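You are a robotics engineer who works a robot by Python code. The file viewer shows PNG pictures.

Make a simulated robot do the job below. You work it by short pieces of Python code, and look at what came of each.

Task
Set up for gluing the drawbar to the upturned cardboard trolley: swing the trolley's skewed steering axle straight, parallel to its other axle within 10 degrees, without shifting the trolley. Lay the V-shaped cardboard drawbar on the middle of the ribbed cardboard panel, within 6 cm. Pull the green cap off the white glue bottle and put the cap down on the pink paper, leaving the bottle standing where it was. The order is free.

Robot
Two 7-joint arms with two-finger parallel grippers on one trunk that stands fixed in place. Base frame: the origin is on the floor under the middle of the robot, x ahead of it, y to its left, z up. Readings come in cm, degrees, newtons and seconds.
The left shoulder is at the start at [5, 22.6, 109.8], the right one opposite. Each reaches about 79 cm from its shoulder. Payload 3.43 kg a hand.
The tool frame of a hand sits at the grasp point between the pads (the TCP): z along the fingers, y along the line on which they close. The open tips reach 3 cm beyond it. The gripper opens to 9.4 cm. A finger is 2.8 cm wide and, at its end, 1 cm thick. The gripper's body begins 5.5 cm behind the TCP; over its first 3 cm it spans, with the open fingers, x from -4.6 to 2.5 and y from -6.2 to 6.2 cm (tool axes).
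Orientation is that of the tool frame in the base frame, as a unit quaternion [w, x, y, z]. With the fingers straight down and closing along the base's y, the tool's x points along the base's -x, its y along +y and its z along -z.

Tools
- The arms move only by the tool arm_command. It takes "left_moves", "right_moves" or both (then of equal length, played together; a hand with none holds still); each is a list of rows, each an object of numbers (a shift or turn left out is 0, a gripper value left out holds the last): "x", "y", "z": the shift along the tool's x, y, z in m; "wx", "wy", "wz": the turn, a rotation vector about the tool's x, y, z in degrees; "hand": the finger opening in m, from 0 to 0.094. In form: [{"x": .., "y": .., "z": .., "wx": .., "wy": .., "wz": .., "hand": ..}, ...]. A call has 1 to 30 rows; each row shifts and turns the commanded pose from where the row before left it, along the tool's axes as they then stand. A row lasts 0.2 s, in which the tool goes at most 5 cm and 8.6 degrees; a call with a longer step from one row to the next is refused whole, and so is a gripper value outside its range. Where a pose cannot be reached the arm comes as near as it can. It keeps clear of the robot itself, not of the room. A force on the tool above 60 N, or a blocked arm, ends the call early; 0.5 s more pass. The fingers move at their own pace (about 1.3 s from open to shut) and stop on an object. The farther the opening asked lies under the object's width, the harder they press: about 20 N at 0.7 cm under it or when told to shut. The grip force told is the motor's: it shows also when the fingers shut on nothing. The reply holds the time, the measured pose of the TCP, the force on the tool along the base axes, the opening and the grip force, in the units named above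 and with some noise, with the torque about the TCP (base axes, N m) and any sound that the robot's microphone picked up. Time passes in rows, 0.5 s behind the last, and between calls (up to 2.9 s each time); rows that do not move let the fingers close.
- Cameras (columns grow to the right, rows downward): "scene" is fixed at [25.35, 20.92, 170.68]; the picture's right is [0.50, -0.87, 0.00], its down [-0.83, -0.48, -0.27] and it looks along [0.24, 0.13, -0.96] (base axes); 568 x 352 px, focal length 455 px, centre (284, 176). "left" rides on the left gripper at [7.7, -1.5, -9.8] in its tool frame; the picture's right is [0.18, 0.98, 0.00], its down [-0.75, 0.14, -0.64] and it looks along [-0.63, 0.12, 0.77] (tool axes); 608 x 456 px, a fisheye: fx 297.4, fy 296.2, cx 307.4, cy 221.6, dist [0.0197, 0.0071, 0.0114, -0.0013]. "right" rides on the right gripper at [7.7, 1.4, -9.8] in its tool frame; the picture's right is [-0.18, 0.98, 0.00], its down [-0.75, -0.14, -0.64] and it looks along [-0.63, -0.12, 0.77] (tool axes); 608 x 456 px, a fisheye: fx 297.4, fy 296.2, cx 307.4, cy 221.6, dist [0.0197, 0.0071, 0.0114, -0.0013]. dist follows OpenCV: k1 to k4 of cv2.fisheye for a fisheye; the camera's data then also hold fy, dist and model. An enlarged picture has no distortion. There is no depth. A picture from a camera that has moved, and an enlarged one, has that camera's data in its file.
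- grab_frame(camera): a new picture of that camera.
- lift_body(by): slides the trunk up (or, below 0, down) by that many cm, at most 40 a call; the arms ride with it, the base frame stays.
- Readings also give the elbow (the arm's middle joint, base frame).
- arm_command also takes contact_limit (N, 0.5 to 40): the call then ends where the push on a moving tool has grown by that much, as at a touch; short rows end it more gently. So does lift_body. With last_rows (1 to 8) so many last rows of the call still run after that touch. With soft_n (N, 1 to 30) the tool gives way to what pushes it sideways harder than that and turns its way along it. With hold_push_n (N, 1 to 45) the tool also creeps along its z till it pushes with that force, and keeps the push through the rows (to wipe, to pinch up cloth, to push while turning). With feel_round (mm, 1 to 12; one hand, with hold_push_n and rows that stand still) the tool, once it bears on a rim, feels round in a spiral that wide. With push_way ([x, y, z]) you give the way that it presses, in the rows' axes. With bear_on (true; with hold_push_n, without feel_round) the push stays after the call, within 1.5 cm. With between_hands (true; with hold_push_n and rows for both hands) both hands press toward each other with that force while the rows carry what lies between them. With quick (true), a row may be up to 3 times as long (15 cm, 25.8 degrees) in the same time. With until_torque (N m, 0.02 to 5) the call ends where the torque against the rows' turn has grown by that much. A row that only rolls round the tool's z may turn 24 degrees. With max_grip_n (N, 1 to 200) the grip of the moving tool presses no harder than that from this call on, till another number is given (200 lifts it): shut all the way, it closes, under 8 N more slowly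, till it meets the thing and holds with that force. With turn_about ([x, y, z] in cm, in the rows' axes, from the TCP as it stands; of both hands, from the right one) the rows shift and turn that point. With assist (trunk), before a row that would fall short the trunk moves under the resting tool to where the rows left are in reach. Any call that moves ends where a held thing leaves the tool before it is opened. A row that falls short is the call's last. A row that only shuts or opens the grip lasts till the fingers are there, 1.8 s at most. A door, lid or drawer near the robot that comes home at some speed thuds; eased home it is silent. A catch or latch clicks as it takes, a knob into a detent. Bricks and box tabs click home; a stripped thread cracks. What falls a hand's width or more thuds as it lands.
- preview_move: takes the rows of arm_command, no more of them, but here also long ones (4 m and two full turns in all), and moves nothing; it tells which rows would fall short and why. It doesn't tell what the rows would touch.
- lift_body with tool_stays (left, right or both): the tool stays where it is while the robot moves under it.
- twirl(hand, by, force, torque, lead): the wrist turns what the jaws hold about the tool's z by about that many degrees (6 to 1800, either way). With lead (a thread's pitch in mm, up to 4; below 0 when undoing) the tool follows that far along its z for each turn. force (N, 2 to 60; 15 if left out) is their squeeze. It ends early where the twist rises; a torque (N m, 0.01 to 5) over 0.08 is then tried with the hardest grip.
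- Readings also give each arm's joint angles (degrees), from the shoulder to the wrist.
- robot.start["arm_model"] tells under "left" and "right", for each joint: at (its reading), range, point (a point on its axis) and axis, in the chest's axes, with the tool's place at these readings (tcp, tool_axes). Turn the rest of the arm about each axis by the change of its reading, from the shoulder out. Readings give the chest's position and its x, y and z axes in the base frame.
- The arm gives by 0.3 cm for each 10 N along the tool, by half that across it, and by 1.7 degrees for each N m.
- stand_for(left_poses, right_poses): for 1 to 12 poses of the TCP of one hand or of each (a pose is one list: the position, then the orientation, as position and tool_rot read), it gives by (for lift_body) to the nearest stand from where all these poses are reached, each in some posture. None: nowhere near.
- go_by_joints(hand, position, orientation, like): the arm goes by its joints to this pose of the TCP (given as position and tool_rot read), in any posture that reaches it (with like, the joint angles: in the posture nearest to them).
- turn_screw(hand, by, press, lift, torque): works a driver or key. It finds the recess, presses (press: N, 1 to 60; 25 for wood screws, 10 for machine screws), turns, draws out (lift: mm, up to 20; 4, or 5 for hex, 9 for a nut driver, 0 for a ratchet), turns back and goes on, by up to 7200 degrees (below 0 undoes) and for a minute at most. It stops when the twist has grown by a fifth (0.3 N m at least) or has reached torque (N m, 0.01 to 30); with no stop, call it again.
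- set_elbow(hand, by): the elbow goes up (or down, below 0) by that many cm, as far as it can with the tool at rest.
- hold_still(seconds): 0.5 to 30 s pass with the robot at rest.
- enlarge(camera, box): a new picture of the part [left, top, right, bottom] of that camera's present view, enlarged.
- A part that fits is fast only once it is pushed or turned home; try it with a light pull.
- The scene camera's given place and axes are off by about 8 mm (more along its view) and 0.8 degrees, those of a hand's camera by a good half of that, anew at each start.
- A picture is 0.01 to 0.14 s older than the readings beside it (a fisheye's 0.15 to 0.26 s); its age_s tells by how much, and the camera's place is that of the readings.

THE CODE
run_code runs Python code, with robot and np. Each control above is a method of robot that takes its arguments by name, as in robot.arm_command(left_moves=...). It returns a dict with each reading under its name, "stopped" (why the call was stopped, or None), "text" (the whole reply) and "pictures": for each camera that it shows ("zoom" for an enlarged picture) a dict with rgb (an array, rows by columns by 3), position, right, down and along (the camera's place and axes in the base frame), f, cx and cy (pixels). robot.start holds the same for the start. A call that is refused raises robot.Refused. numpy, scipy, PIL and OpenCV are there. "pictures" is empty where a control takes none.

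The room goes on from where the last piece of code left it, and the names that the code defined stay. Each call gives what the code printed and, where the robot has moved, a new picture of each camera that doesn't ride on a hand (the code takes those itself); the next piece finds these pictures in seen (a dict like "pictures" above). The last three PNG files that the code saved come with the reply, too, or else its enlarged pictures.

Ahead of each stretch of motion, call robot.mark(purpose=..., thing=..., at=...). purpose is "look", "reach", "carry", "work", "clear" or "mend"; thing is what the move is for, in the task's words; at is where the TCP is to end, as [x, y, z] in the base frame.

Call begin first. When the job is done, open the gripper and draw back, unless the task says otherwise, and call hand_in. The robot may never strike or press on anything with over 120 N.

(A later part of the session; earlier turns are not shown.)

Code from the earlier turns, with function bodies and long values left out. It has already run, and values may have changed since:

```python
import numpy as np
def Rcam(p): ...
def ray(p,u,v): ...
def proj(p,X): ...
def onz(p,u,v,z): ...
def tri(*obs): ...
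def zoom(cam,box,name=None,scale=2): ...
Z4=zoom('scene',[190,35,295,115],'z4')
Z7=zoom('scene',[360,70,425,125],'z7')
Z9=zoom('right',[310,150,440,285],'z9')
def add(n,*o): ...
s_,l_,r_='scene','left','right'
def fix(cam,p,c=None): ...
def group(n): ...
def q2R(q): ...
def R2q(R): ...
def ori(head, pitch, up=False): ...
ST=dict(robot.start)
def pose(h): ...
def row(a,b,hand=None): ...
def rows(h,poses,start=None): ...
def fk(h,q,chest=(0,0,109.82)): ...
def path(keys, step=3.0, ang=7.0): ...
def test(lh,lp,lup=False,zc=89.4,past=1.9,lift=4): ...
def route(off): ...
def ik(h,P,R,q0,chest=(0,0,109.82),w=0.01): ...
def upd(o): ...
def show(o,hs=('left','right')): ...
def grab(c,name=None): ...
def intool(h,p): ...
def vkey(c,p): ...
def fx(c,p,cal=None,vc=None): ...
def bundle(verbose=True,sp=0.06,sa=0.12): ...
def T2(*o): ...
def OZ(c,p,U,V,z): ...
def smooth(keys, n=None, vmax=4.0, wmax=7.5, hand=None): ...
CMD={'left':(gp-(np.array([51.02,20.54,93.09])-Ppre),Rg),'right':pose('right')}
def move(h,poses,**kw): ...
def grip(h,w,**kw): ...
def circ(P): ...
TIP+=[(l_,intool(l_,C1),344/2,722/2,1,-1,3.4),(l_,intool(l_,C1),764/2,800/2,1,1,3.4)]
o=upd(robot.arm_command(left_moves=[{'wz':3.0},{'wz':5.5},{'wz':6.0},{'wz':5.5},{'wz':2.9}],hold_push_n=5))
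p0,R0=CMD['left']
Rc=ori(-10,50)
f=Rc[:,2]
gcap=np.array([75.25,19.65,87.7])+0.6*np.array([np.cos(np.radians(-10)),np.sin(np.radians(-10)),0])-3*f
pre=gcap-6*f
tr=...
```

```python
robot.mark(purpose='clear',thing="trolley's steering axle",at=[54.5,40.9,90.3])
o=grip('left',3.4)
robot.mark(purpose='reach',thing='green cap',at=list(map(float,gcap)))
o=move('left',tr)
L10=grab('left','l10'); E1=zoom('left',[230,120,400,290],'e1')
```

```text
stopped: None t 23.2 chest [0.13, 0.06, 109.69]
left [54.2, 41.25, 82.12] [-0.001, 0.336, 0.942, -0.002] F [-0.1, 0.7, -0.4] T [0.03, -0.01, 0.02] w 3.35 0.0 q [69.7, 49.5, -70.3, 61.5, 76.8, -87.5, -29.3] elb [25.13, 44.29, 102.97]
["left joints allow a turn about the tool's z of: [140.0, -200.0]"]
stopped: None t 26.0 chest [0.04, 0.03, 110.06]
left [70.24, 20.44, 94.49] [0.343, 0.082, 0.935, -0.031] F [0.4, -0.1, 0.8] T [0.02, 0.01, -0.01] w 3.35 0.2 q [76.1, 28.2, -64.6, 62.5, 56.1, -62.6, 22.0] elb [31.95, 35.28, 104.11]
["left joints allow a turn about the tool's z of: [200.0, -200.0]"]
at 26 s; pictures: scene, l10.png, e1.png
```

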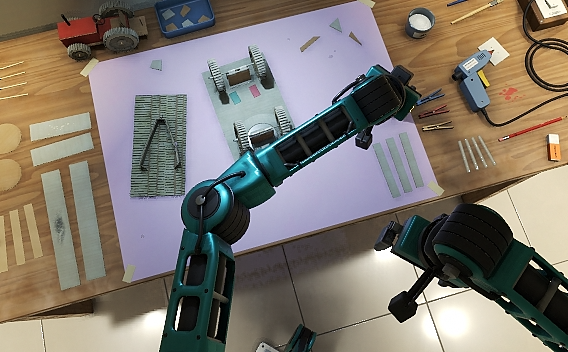

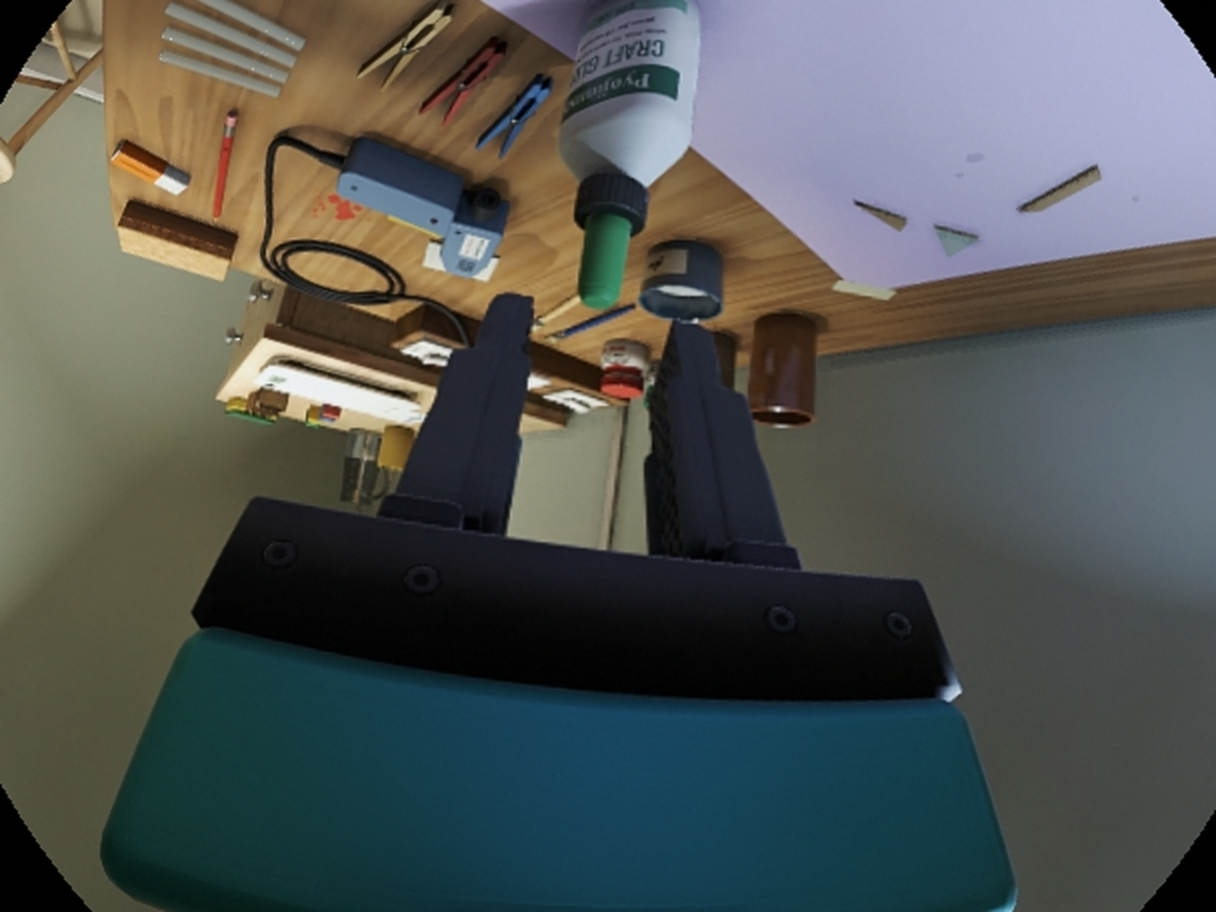

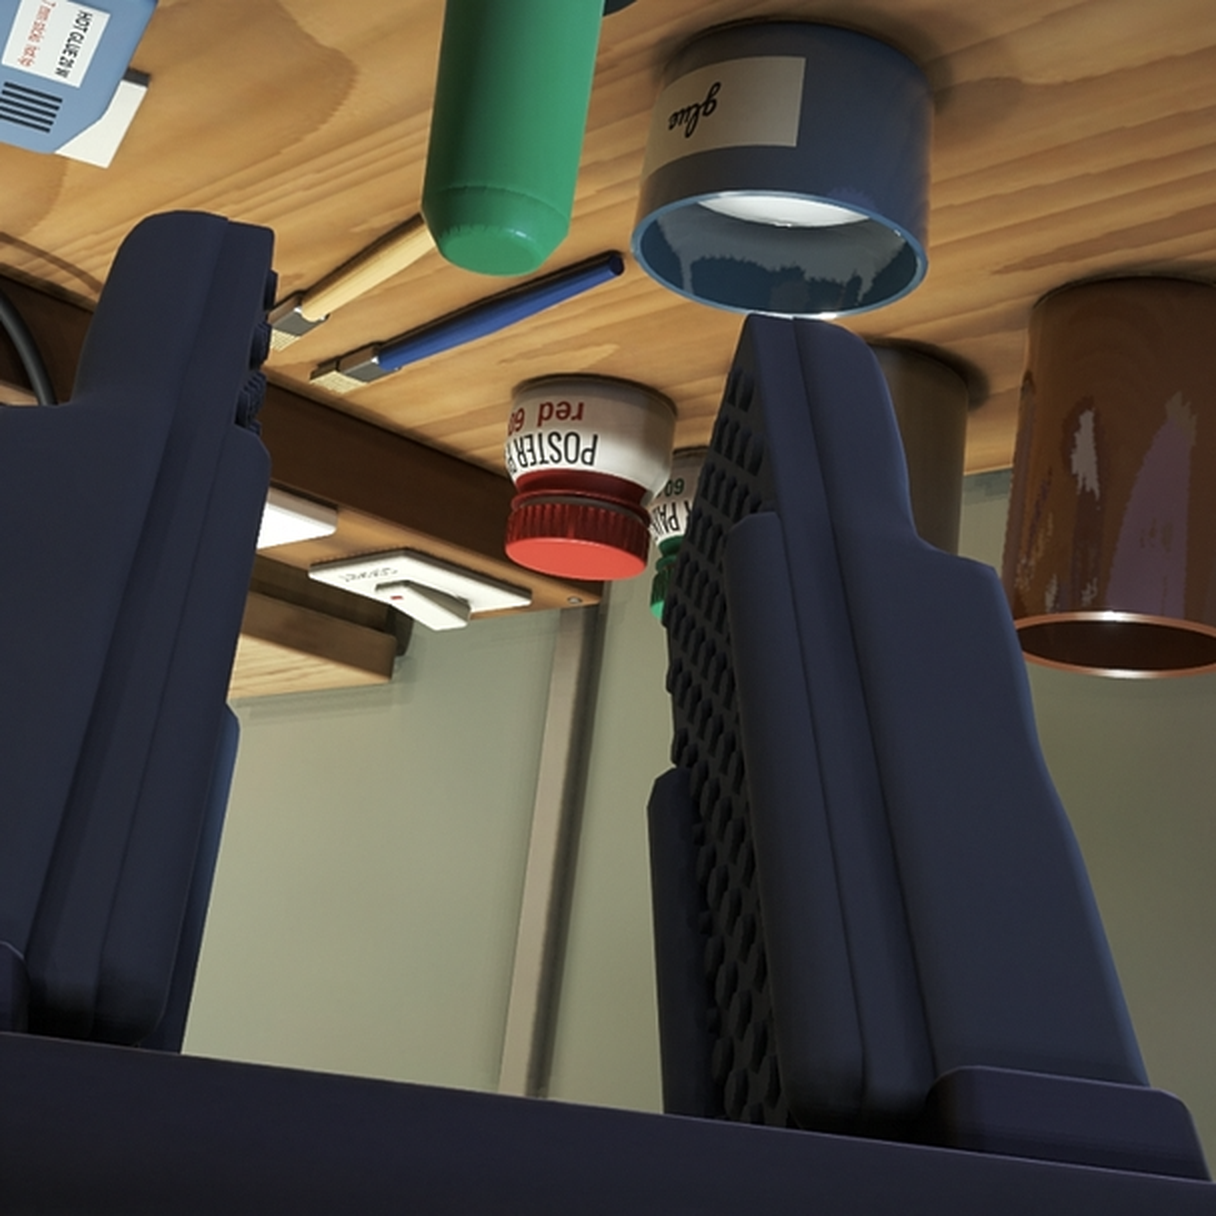

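```python
E2=zoom('left',[235,0,395,160],'e2'); E3=zoom('scene',[190,35,320,190],'e3'); E4=zoom('scene',[120,85,205,205],'e4')
```

```text
at 26 s; pictures: e2.png, e3.png, e4.png
```

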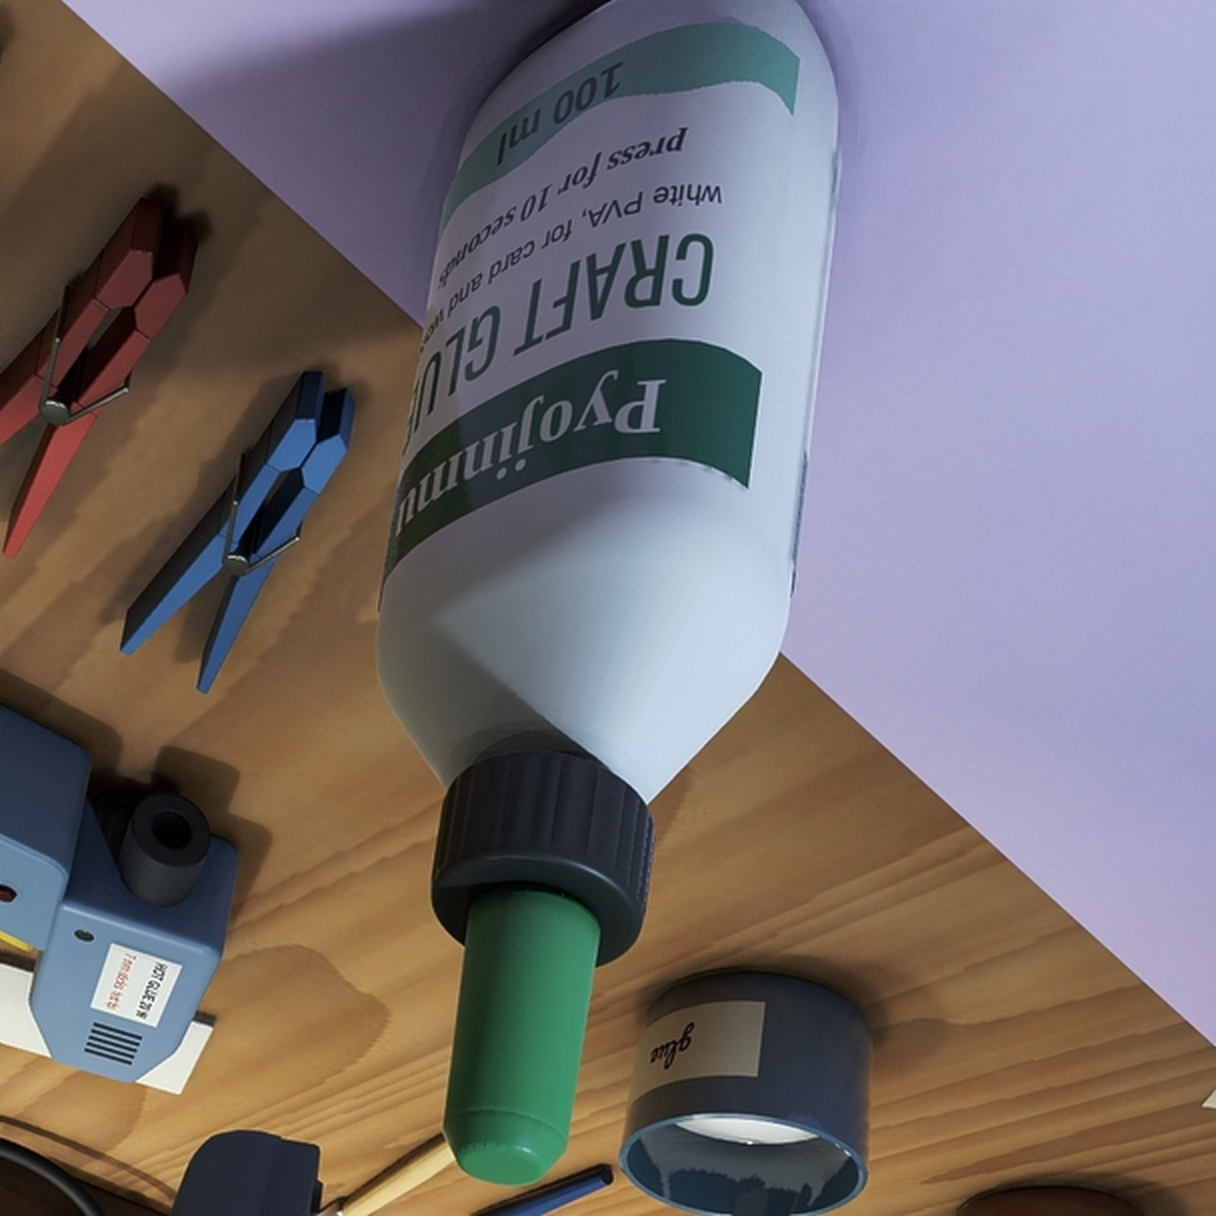

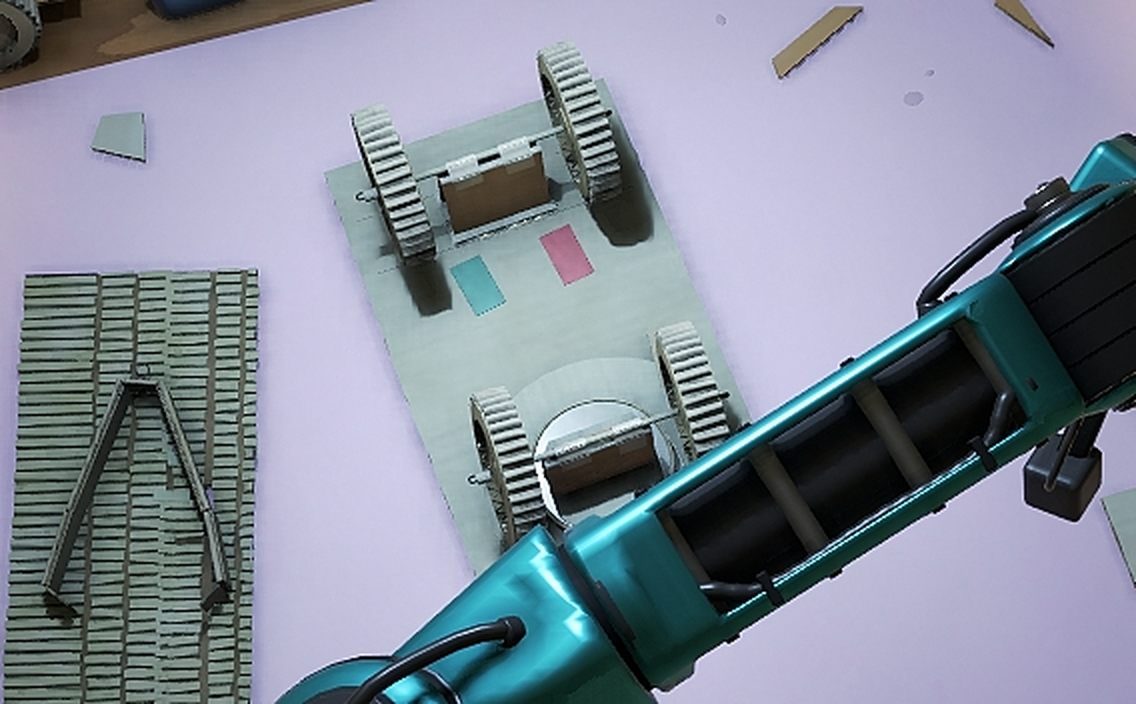

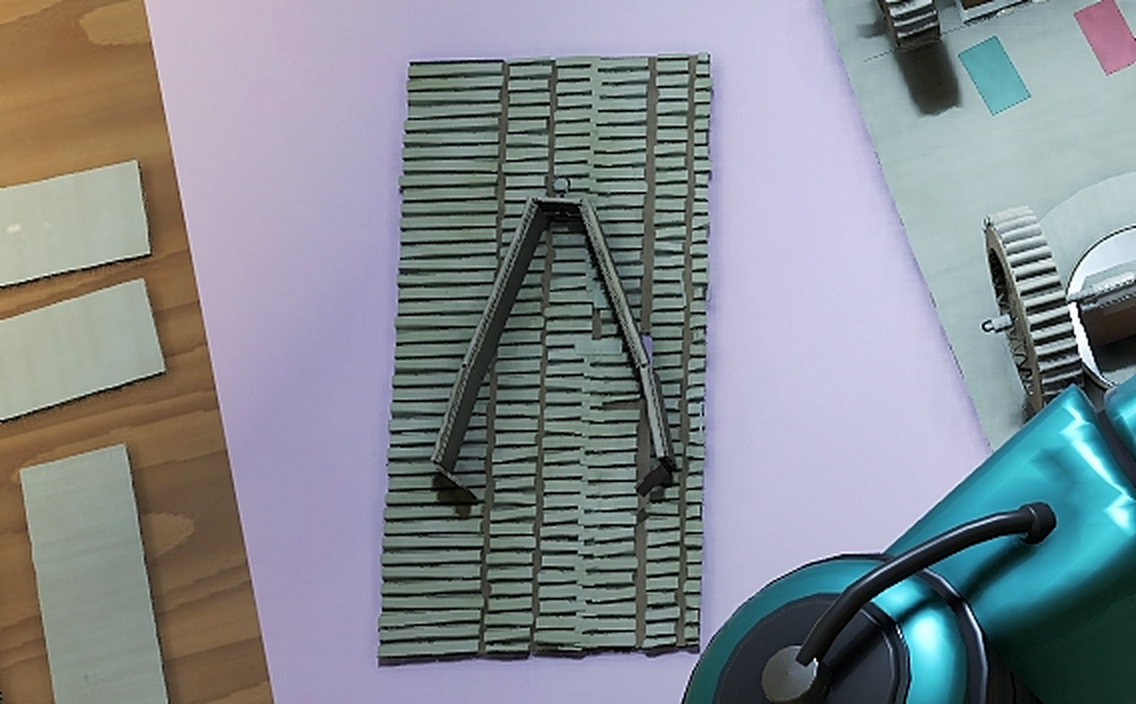

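```python
add('b_lowtop',(l_,E2,795,116)); add('b_lowbot',(l_,E2,800,57)); add('b_top',(l_,E2,749,488))
add('b_band',(s_,Z7,459,419),(r_,Z9,1010,926),(l_,E2,762,373))
add('b_captop',(s_,Z7,742,141),(l_,E2,502,1163))
TIP+=[(l_,intool(l_,E1),274/2,227/2,1,-1,3.36),(l_,intool(l_,E1),748/2,313/2,1,1,3.36)]
PT=bundle()
ang=lambda a,b: np.degrees(np.arctan2(*(b-a)[[1,0]]))
print('steer',ang(OZ(s_,E3,468,481,81.2),OZ(s_,E3,728,394,81.2)),'rear',ang(OZ(s_,E3,357,198,81.2),OZ(s_,E3,612,112,81.2)))
print('far corners now',OZ(s_,E3,324,173,76),OZ(s_,E3,603,78,76),'were',OZ(s_,Z4,207,338,76),OZ(s_,Z4,748,153,76))
pc=np.mean([OZ(s_,E4,U,V,75.4) for U,V in[(408,61),(709,54),(700,648),(379,658)]],0); dc=np.mean([OZ(s_,E4,U,V,77.1) for U,V in[(533,199),(583,199),(670,468),(436,462)]],0); print(pc,dc)
ct=PT['b_captop']
def onplane(c,p,U,V,P):
    o,dv=ray(fx(c,p),U/2,V/2); n=P-o; n[2]=0; n/=np.linalg.norm(n); return o+dv*((P-o)@n)/(dv@n)
for n,(U,V) in dict(capbaseL=(468,912),capbaseR=(599,928),capshL=(444,1130),capshR=(569,1143),colL=(431,895),colR=(646,920),colbotL=(443,800),colbotR=(654,825),bodyL=(377,640),bodyR=(789,615)).items(): print(n,onplane(l_,E2,U,V,ct))
```

```text
rms 0.7374495696575257 {'scene': array([ 0.21, -0.22, -1.51,  0.12, -0.75, -0.13]), 'left': array([ 0.64,  0.08, -0.54,  0.27, -0.05,  0.45]), 'right': array([ 0.2 ,  0.05,  0.58, -0.27,  0.07, -0.39])} z [75.92 74.96 75.22  1.38  0.1   3.03] sd [0.1  0.11 0.1  0.01 0.02 0.05]
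{('left', np.float64(22.3), np.float64(35.3), np.float64(120.9)): array([-0.06, -0.02, -0.04, -0.03, -0.01, -0.1 ]), ('left', np.float64(43.4), np.float64(22.5), np.float64(102.8)): array([ 0.12, -0.16, -0.12, -0.08,  0.05,  0.4 ]), ('right', np.float64(32.7), np.float64(7.7), np.float64(116.5)): array([-0.04, -0.01,  0.06, -0.04,  0.04,  0.03]), ('left', np.float64(44.1), np.float64(22.7), np.float64(88.2)): array([ 0.03,  0.04, -0.01,  0.05, -0.05, -0.05]), ('left', np.float64(40.6), np.float64(51.8), np.float64(88.8)): array([-0.12, -0.02,  0.06, -0.05,  0.06, -0.16]), ('left', np.float64(46.5), np.float64(40.5), np.float64(100.4)): array([-0.01,  0.01, -0.04, -0.08, -0.02,  0.03]), ('left', np.float64(57.9), np.float64(21.1), np.float64(96.9)): array([-0.03,  0.03,  0.03,  0.07,  0.04,  0.03])}
T_nl [44.24 40.62 75.67] [0.09, 0.05, 0.04, 0.01]
T_nr [56.48 31.01 75.69] [0.06, 0.02, 0.04, 0.05, 0.05, 0.04, 0.05, 0.04]
T_fl [61.47 61.91 75.93] [0.11, 0.04, 0.13]
T_fr [73.32 52.28 75.87] [0.01, 0.04, 0.04]
pan_fl [49.27 72.48 75.14] [0.0, 0.0]
pan_fr [55.23 62.35 75.19] [0.08, 0.08]
ax_loop [48.01 41.68 81.04] [0.06, 0.02, 0.01, 0.06]
ax_far [58.21 40.75 81.13] [0.06, 0.09, 0.07, 0.13]
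rax_loop [59.19 57.62 81.03] [0.01, 0.01, 0.03, 0.02, 0.05]
rax_r [67.24 50.83 81.16] [0.0, 0.0]
d_farend [52.75 29.76 76.52] [0.02, 0.01, 0.03, 0.0]
d_farj [54.52 26.37 76.61] [0.02, 0.01, 0.02]
d_nearj [49.5  21.87 76.7 ] [0.03, 0.01, 0.01, 0.02]
d_tab [46.41 25.44 76.53] [0.02, 0.01, 0.03, 0.02]
b_lowtop [73.55 21.44 76.96] [0.0, 0.07, 0.01, 0.06, 0.01]
b_lowbot [73.49 21.42 76.24] [0.03, 0.06, 0.02, 0.06, 0.01]
b_top [73.57 21.45 81.91] [0.03, 0.03, 0.02]
d_ring [57.36 18.76 76.03] [0.06, 0.04, 0.01, 0.02]
b_band [73.54 21.46 80.48] [0.01, 0.01, 0.02]
b_captop [75.41 19.61 89.3 ] [0.01, 0.01]
steer -40.49636174977521 rear -39.389522354972264
far corners now [61.39 61.98 76.  ] [73.29 52.31 76.  ] were [61.34 61.89 76.  ] [73.27 52.23 76.  ]
[42.02 60.95 75.4 ] [42.36 60.39 77.1 ]
capbaseL [75.31 18.79 86.29]
capbaseR [75.5  20.33 86.21]
capshL [75.33 18.9  89.02]
capshR [75.5  20.32 88.93]
colL [75.26 18.34 86.16]
colR [75.56 20.86 86.01]
colbotL [75.26 18.31 84.92]
colbotR [75.55 20.81 84.77]
bodyL [75.13 17.24 82.99]
bodyR [75.71 22.11 81.65]
at 26 s; pictures: none, as the robot has not moved
```

```python
hv=np.array([np.cos(np.radians(-10)),np.sin(np.radians(-10)),0])
gcap=np.array([75.41,19.6,87.55])+0.6*hv-3*f; print(gcap)
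off=pose('left')[0]-CMD['left'][0]; print(off)
robot.mark(purpose='reach',thing='green cap',at=list(map(float,gcap)))
tr=smooth([CMD['left'],(gcap-off,Rc)],n=6,hand=3.4)
o=move('left',tr)
E5=zoom('left',[225,70,385,230],'e5')
```

```text
[74.1  19.83 89.85]
[ 0.1  -0.11 -0.1 ]
stopped: None t 27.6 chest [0.04, 0.02, 110.07]
left [74.18, 19.75, 89.84] [0.343, 0.082, 0.935, -0.031] F [0.8, 0.9, 0.0] T [-0.03, -0.01, -0.01] w 3.35 0.0 q [75.6, 17.8, -64.0, 41.1, 57.4, -53.6, 11.8] elb [33.66, 30.02, 103.4]
["left joints allow a turn about the tool's z of: [190.0, -170.0]"]
at 28 s; pictures: scene, e5.png
```

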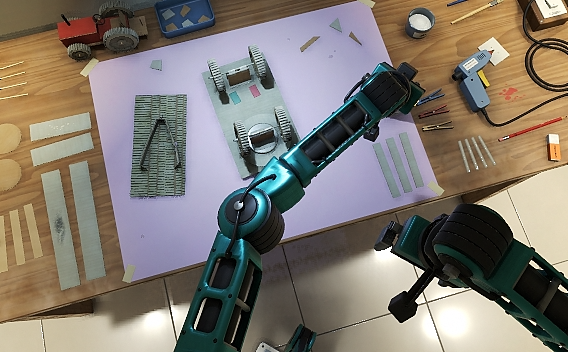

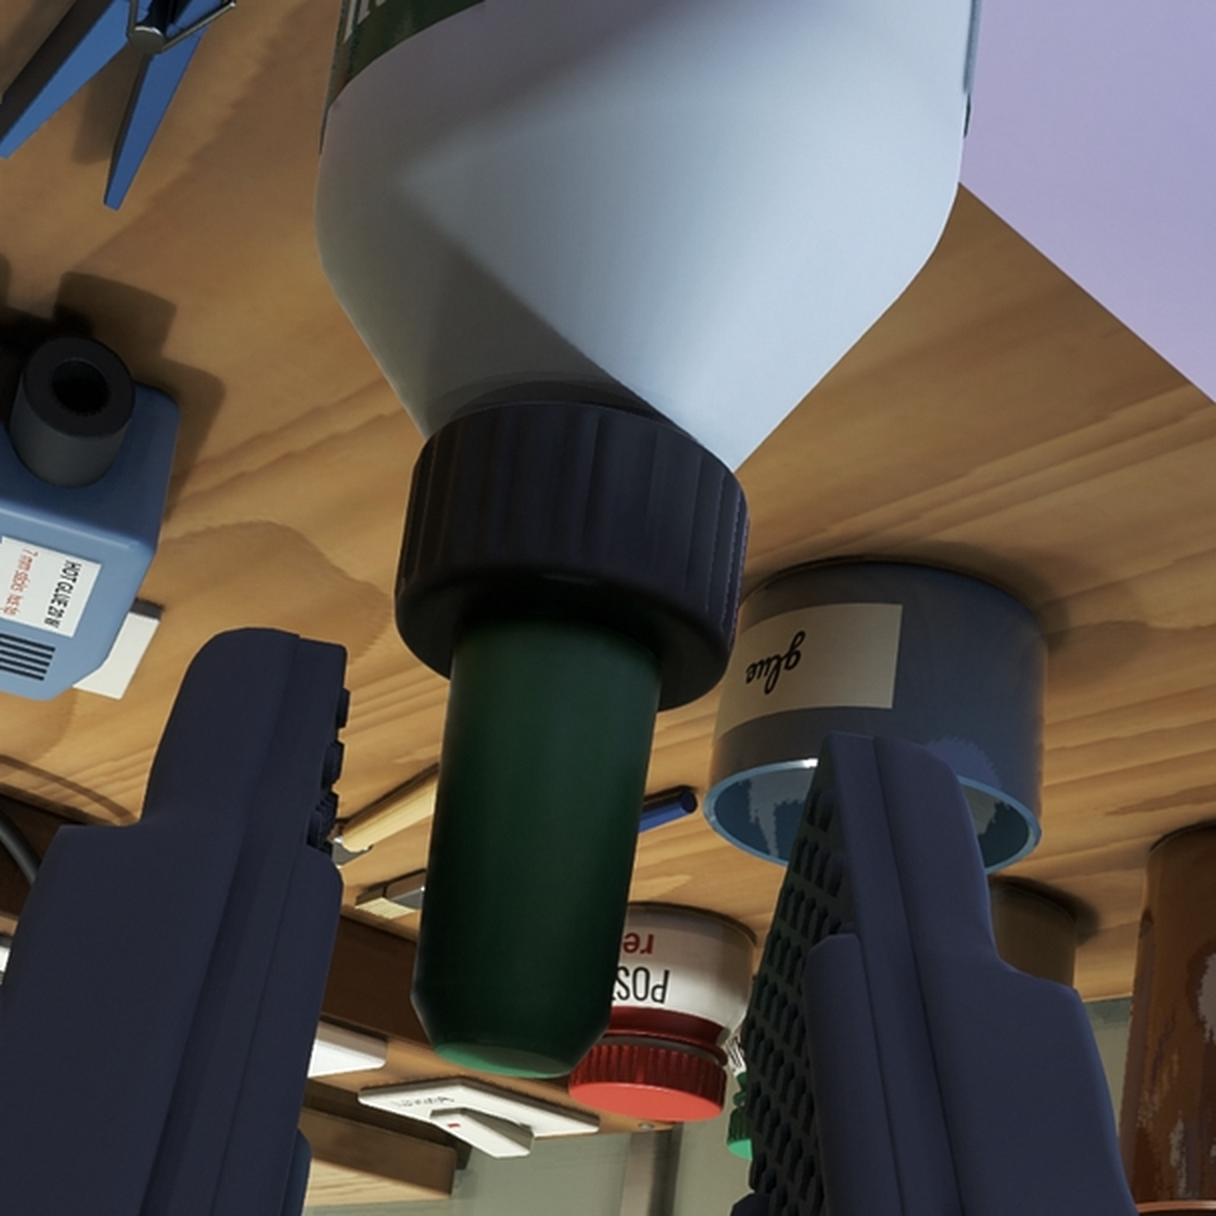

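```python
Et=fix(l_,intool(l_,E5)); p,Rt=pose('left'); ax=Rt.T@(np.array([75.41,19.6,87.5])-p); n=Rt.T@hv; print(ax)
def tp(U,V):
    o_,dv=ray(Et,U/2,V/2); return o_+dv*((ax-o_)@n)/(dv@n)
for a,b in[((449,685),(657,700)),((413,975),(611,1000)),((397,595),(738,635))]: print(tp(*a),tp(*b),(tp(*a)+tp(*b))/2)
print(onz(Et,347/2,645/2,3.03),onz(Et,829/2,731/2,3.03))
print(T2((l_,E5,503,1058),(l_,E2,502,1163),(s_,Z7,742,141)))
```

```text
[0.57 0.07 2.58]
[ 1.11 -1.01  3.23] [1.22 0.52 3.35] [ 1.17 -0.24  3.29]
[-0.31 -0.96  1.55] [-0.28  0.48  1.58] [-0.3  -0.24  1.56]
[ 1.51 -1.49  3.7 ] [1.63 1.07 3.83] [ 1.57 -0.21  3.76]
[ 1.38 -1.77  3.03] [1.39 1.78 3.03]
(array([75.28, 19.57, 89.46]), [0.12, 0.11, 0.06])
at 28 s; pictures: none, as the robot has not moved
```

```python
p0,R0=CMD['left']
o=move('left',[(p0+R0[:,1]*-0.22,R0,2.6),(p0+R0[:,1]*-0.22,R0,0.0)],max_grip_n=12)
E6=zoom('left',[225,70,385,230],'e6'); L11=grab('left','l11')
```

```text
stopped: None t 28.9 chest [0.04, 0.02, 110.07]
left [74.11, 19.7, 89.7] [0.343, 0.082, 0.935, -0.031] F [0.4, 0.4, -0.1] T [0.0, 0.01, 0.0] w 1.64 10.9 q [75.5, 17.7, -64.1, 41.4, 57.2, -53.6, 12.2] elb [33.9, 30.01, 103.49]
["left joints allow a turn about the tool's z of: [190.0, -170.0]"]
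at 29 s; pictures: scene, e6.png, l11.png
```

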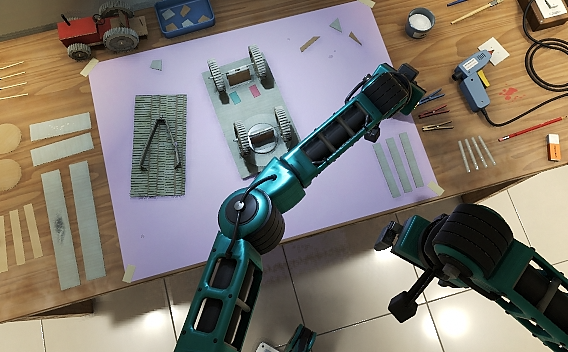

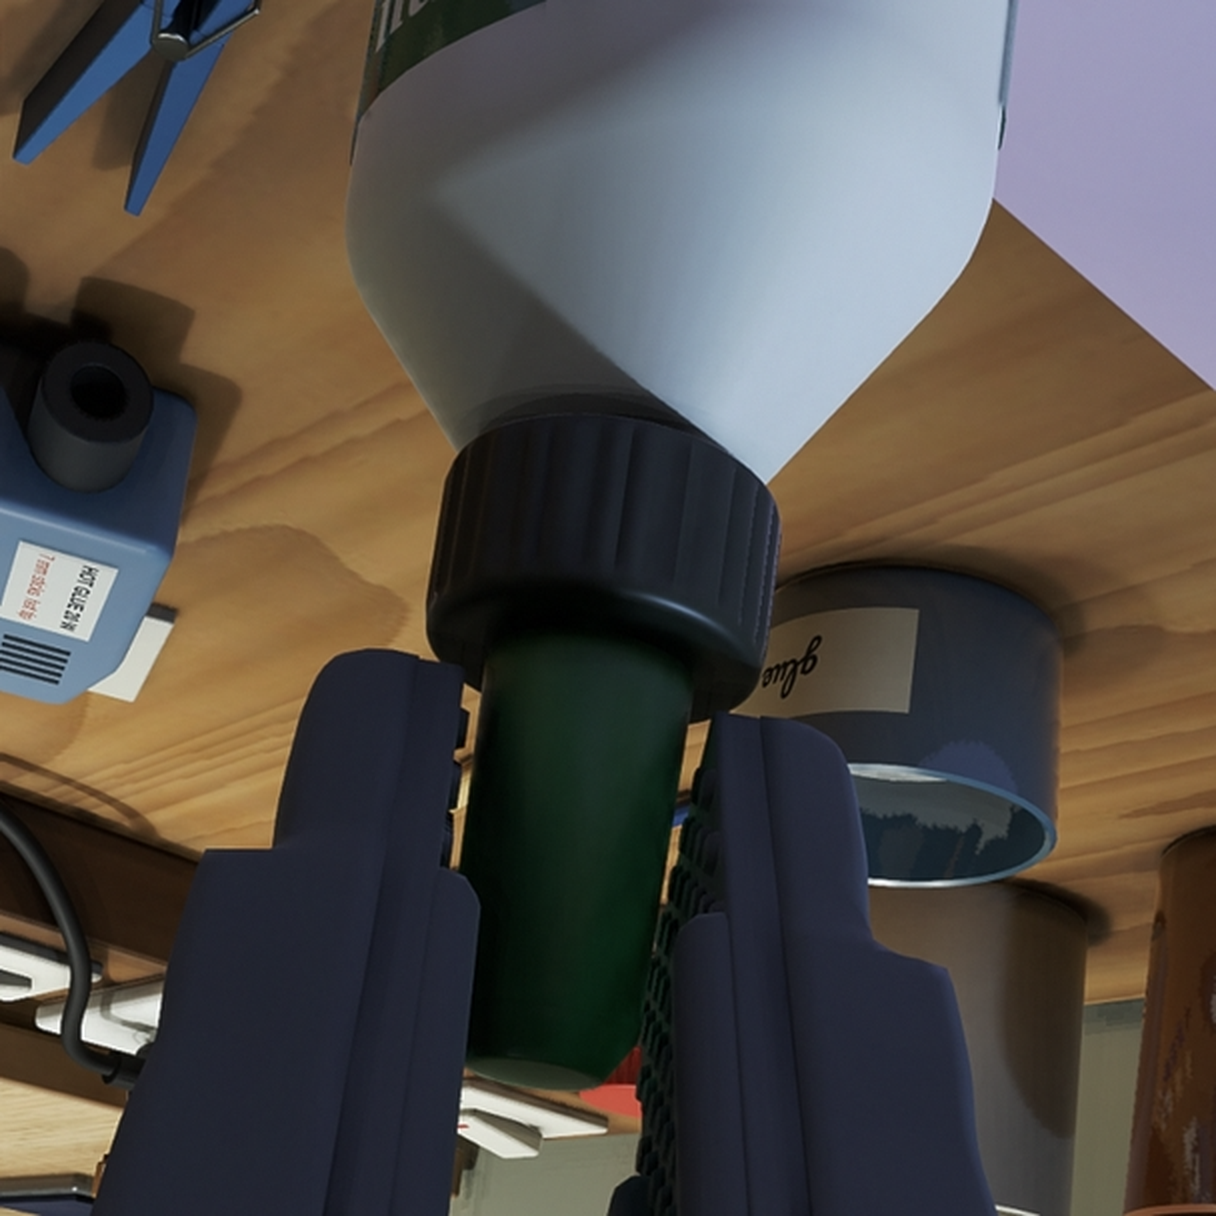

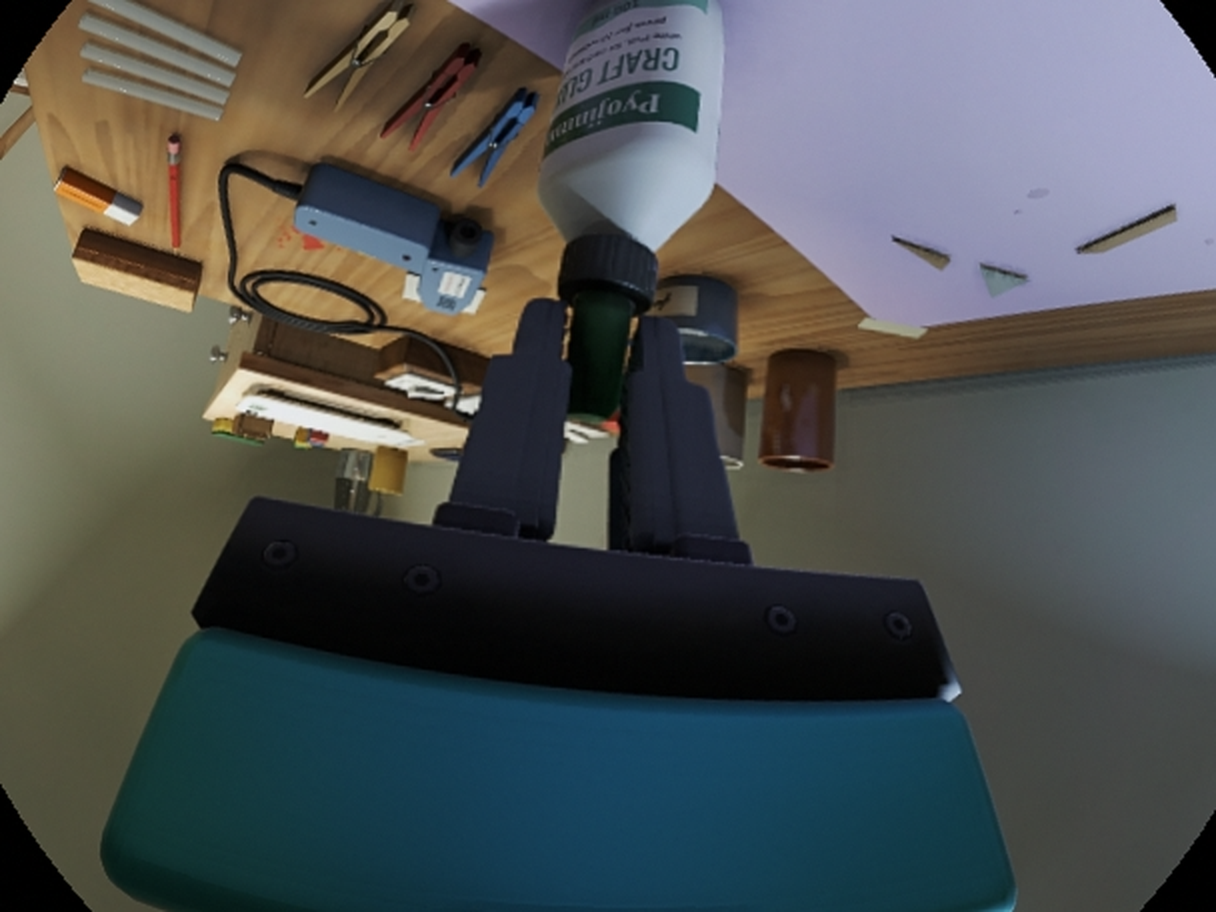

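```python
GC=CMD['left']; p0,R0=GC
robot.mark(purpose='work',thing='green cap',at=[74.11,19.7,93.7])
o=move('left',[(p0+[0,0,dz],R0) for dz in (0.15,0.35,0.55,0.7)])
E7=zoom('left',[225,70,385,230],'e7'); L12=grab('left','l12')
```

```text
stopped: None t 30.2 chest [0.05, 0.03, 110.06]
left [74.08, 19.77, 90.57] [0.343, 0.082, 0.935, -0.031] F [-0.4, -0.3, -1.0] T [-0.03, 0.01, 0.0] w 1.64 11.4 q [76.0, 18.1, -63.9, 42.2, 57.2, -54.6, 12.3] elb [33.7, 30.25, 103.65]
["left joints allow a turn about the tool's z of: [190.0, -170.0]"]
at 30 s; pictures: scene, e7.png, l12.png
```

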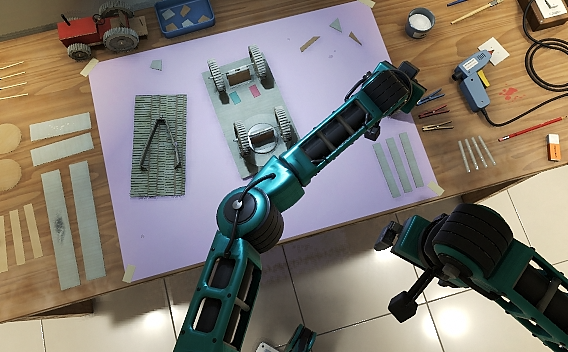

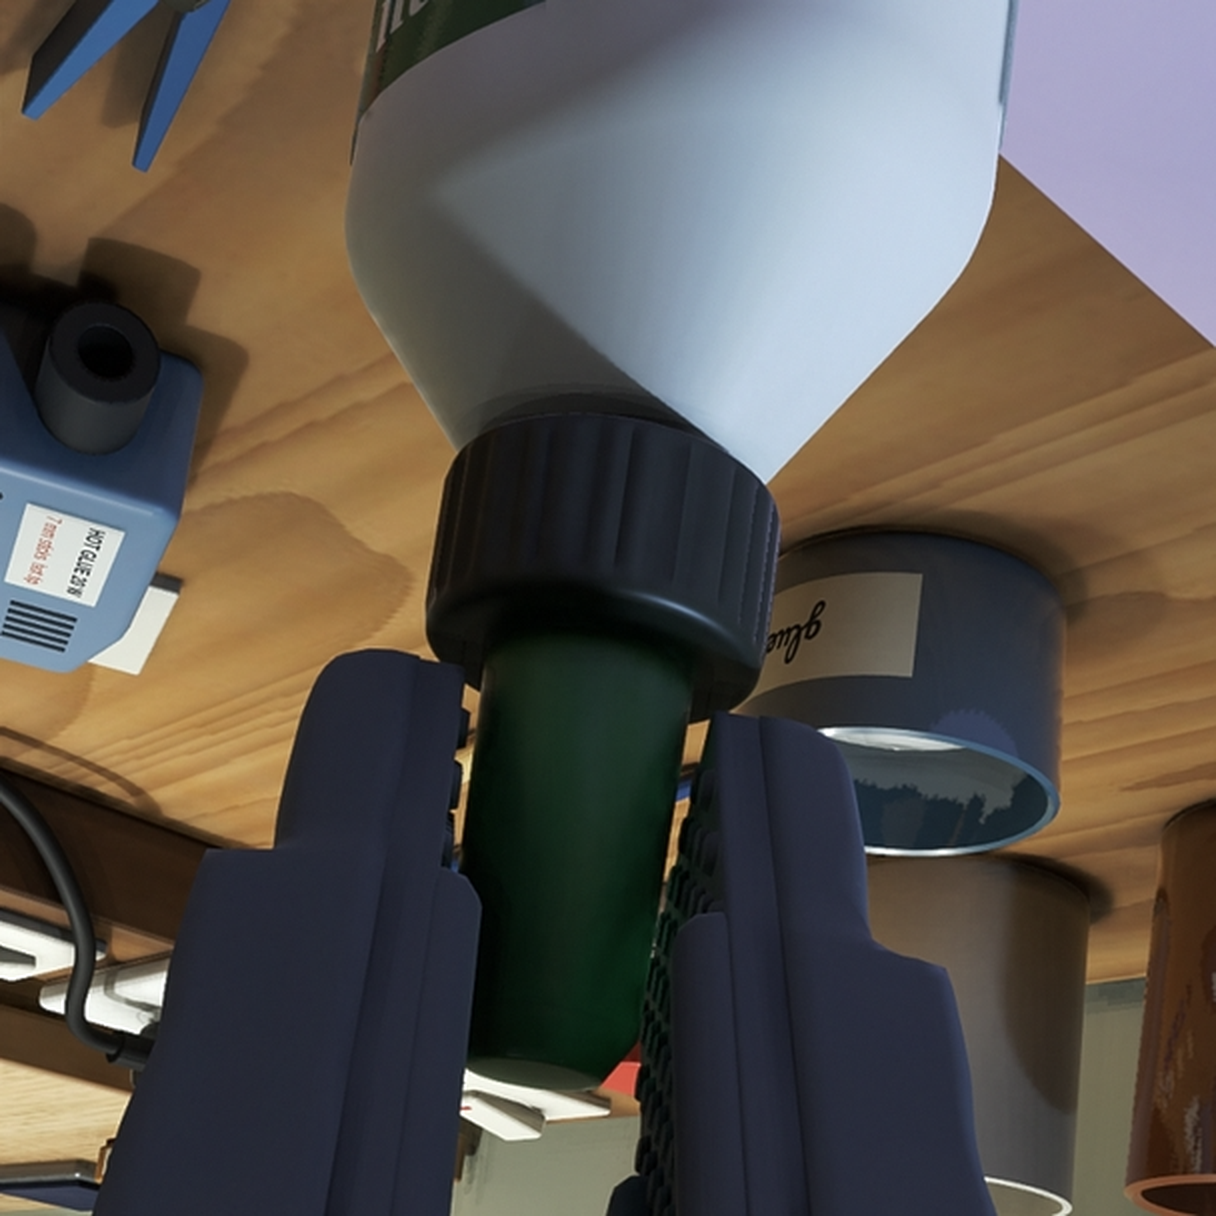

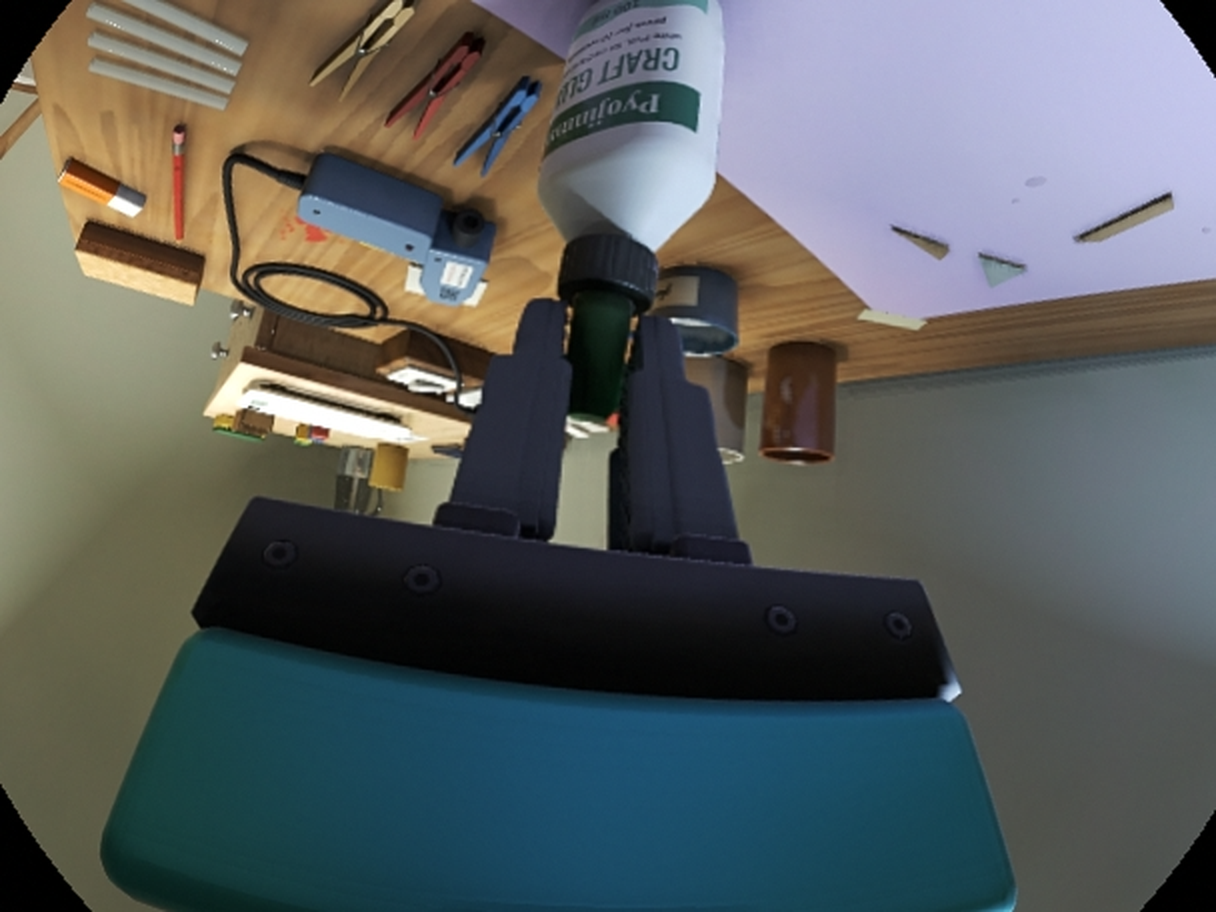

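```python
B0=np.array([75.41,19.6,75.0])
a=T2((s_,Z7,520,564),(r_,Z9,853,812),(l_,E2,609,80)); b=T2((s_,Z7,612,559),(r_,Z9,790,853),(l_,E2,502,150)); print(a,b)
m=(a[0]+b[0])/2; print('front normal',ang(m,B0),np.linalg.norm((B0-m)[:2]),'text dir',ang(a[0],b[0]))
print('label edge',PT['b_band']-B0)
SH=np.array([-7.7,-4.6,4.0]); B1_=B0+SH
for hr,pr in[(35,25),(35,30),(35,20)]:
    Rr=ori(hr,pr); gr=B1_+[0,0,4.5]-Rr[:,2]*1.0; prer=gr-Rr[:,2]*7
    trR=smooth([CMD['right'],(np.array([50,4,97.]),ori(28,58)),(prer,Rr)],hand=8.0)
    trL=smooth([CMD['left'],(GC[0]+[-1.5,-0.9,3],Rc),(GC[0]+SH,Rc)],n=len(trR))
    o=robot.preview_move(left_moves=rows('left',trL+[trL[-1],trL[-1],(GC[0]+SH+[0,0,5],Rc),(GC[0]+SH+[0.4,0,-1.7],Rc,3.5)],CMD['left']),right_moves=rows('right',trR+[(gr,Rr,8),(gr,Rr,5.3),(gr,Rr),(gr,Rr)],CMD['right'])); print(hr,pr,gr,len(trR),o['text'])
    q=np.array(ST['right_joint angles'])
    for P,R,_ in trR+[(gr,Rr,0)]: q,e=ik('right',P,R,q)
    print(q.round(0),e,fk('right',q)[2][[3,5]])
```

```text
(array([73.59, 19.29, 76.61]), [0.04, 0.02, 0.05]) (array([74.48, 17.93, 76.68]), [0.02, 0.03, 0.03])
front normal 35.72059378362171 1.694012643559504 text dir -56.96454745482302
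label edge [-1.87  1.86  5.48]
35 25 [66.97 14.48 83.92] 13 every row is in reach
[  71.   -9.  -95.   38. -154.   17. -122.] 0.0543420222060388 [[ 33.   -15.66 100.08]
 [ 52.81   4.59  91.94]]
35 30 [67.  14.5 84. ] 12 every row is in reach
[  74.  -11.  -97.   36. -135.   20. -137.] 0.08530717444451419 [[ 33.2  -14.9  101.3 ]
 [ 53.43   5.06  93.47]]
35 20 [66.94 14.46 83.84] 13 right hand would fall short: row 12, 13, 14, 15, 16, 17 (row 12: joint 5 at its end (1 is at the shoulder); short by 1.7 cm and 3.0 degrees; another posture of the arm reaches the last pose; with assist the robot looks for a place from which the rows are in reach)
[  54.  -14.  -49.   38. -163.   18. -165.] 0.12629340929146676 [[ 29.3  -13.89  93.66]
 [ 52.41   4.09  90.39]]
at 30 s; pictures: scene
```

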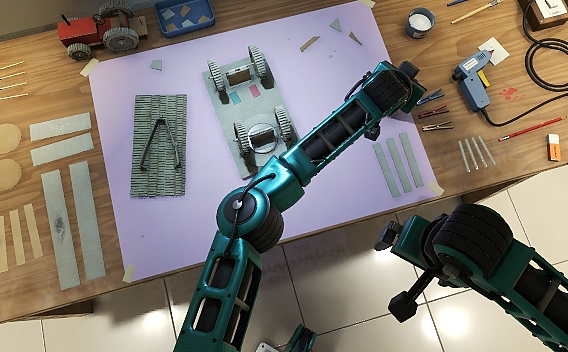

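```python
SH=np.array([-7.7,-4.6,4.5]); B1_=B0+SH
Rr=ori(35,28); gr=B1_+[0,0,3.6]-Rr[:,2]*1.4; prer=gr-Rr[:,2]*6.5
trR=smooth([CMD['right'],(np.array([50,4.5,97.]),ori(28,60)),(prer,Rr)],hand=8.0)
trL=smooth([CMD['left'],(GC[0]+[-1.2,-0.7,3.2],Rc),(GC[0]+SH,Rc)],n=len(trR))
o=robot.preview_move(left_moves=rows('left',trL+[trL[-1],trL[-1],(GC[0]+SH+[0,0,5],Rc),(GC[0]+SH+[0.5,-0.1,-1.6],Rc,4.0)],CMD['left']),right_moves=rows('right',trR+[(gr,Rr,8),(gr,Rr,5.3),(gr,Rr),(gr,Rr)],CMD['right'])); print(gr,len(trR),o['text'])
def move2(tl,tr_,**kw):
    o=upd(robot.arm_command(left_moves=rows('left',tl,CMD['left']),right_moves=rows('right',tr_,CMD['right']),**kw)); show(o)
    for h,t in(('left',tl),('right',tr_)): CMD[h]=(np.array(t[-1][0],float),t[-1][1]) if not o['stopped'] else pose(h)
    return o
if o['text'].startswith('every'):
    robot.mark(purpose='reach',thing='white glue bottle (right hand, to hold it while the cap is pulled)',at=list(map(float,gr)))
    o=move2(trL,trR)
    R1=grab('right','r1'); L13=grab('left','l13')
```

```text
[66.7  14.29 83.76] 12 every row is in reach
stopped: None t 33.1 chest [-0.03, 0.06, 109.63]
left [66.42, 15.21, 94.14] [0.342, 0.082, 0.936, -0.031] F [0.9, -0.1, -1.2] T [0.01, 0.03, 0.0] w 1.64 10.5 q [75.3, 28.9, -67.2, 76.1, 51.4, -67.9, 35.1] elb [31.97, 35.73, 103.4]
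right [61.81, 10.95, 86.82] [0.492, -0.259, 0.816, 0.155] F [0.3, 0.4, 0.3] T [0.0, 0.0, -0.04] w 8.0 0.1 q [75.6, 6.4, -95.6, 70.0, -156.9, 32.9, -113.9] elb [34.44, -24.05, 101.75]
["left joints allow a turn about the tool's z of: [220.0, -190.0]", "right joints allow a turn about the tool's z of: [340.0, -100.0]"]
at 33 s; pictures: scene, r1.png, l13.png
```

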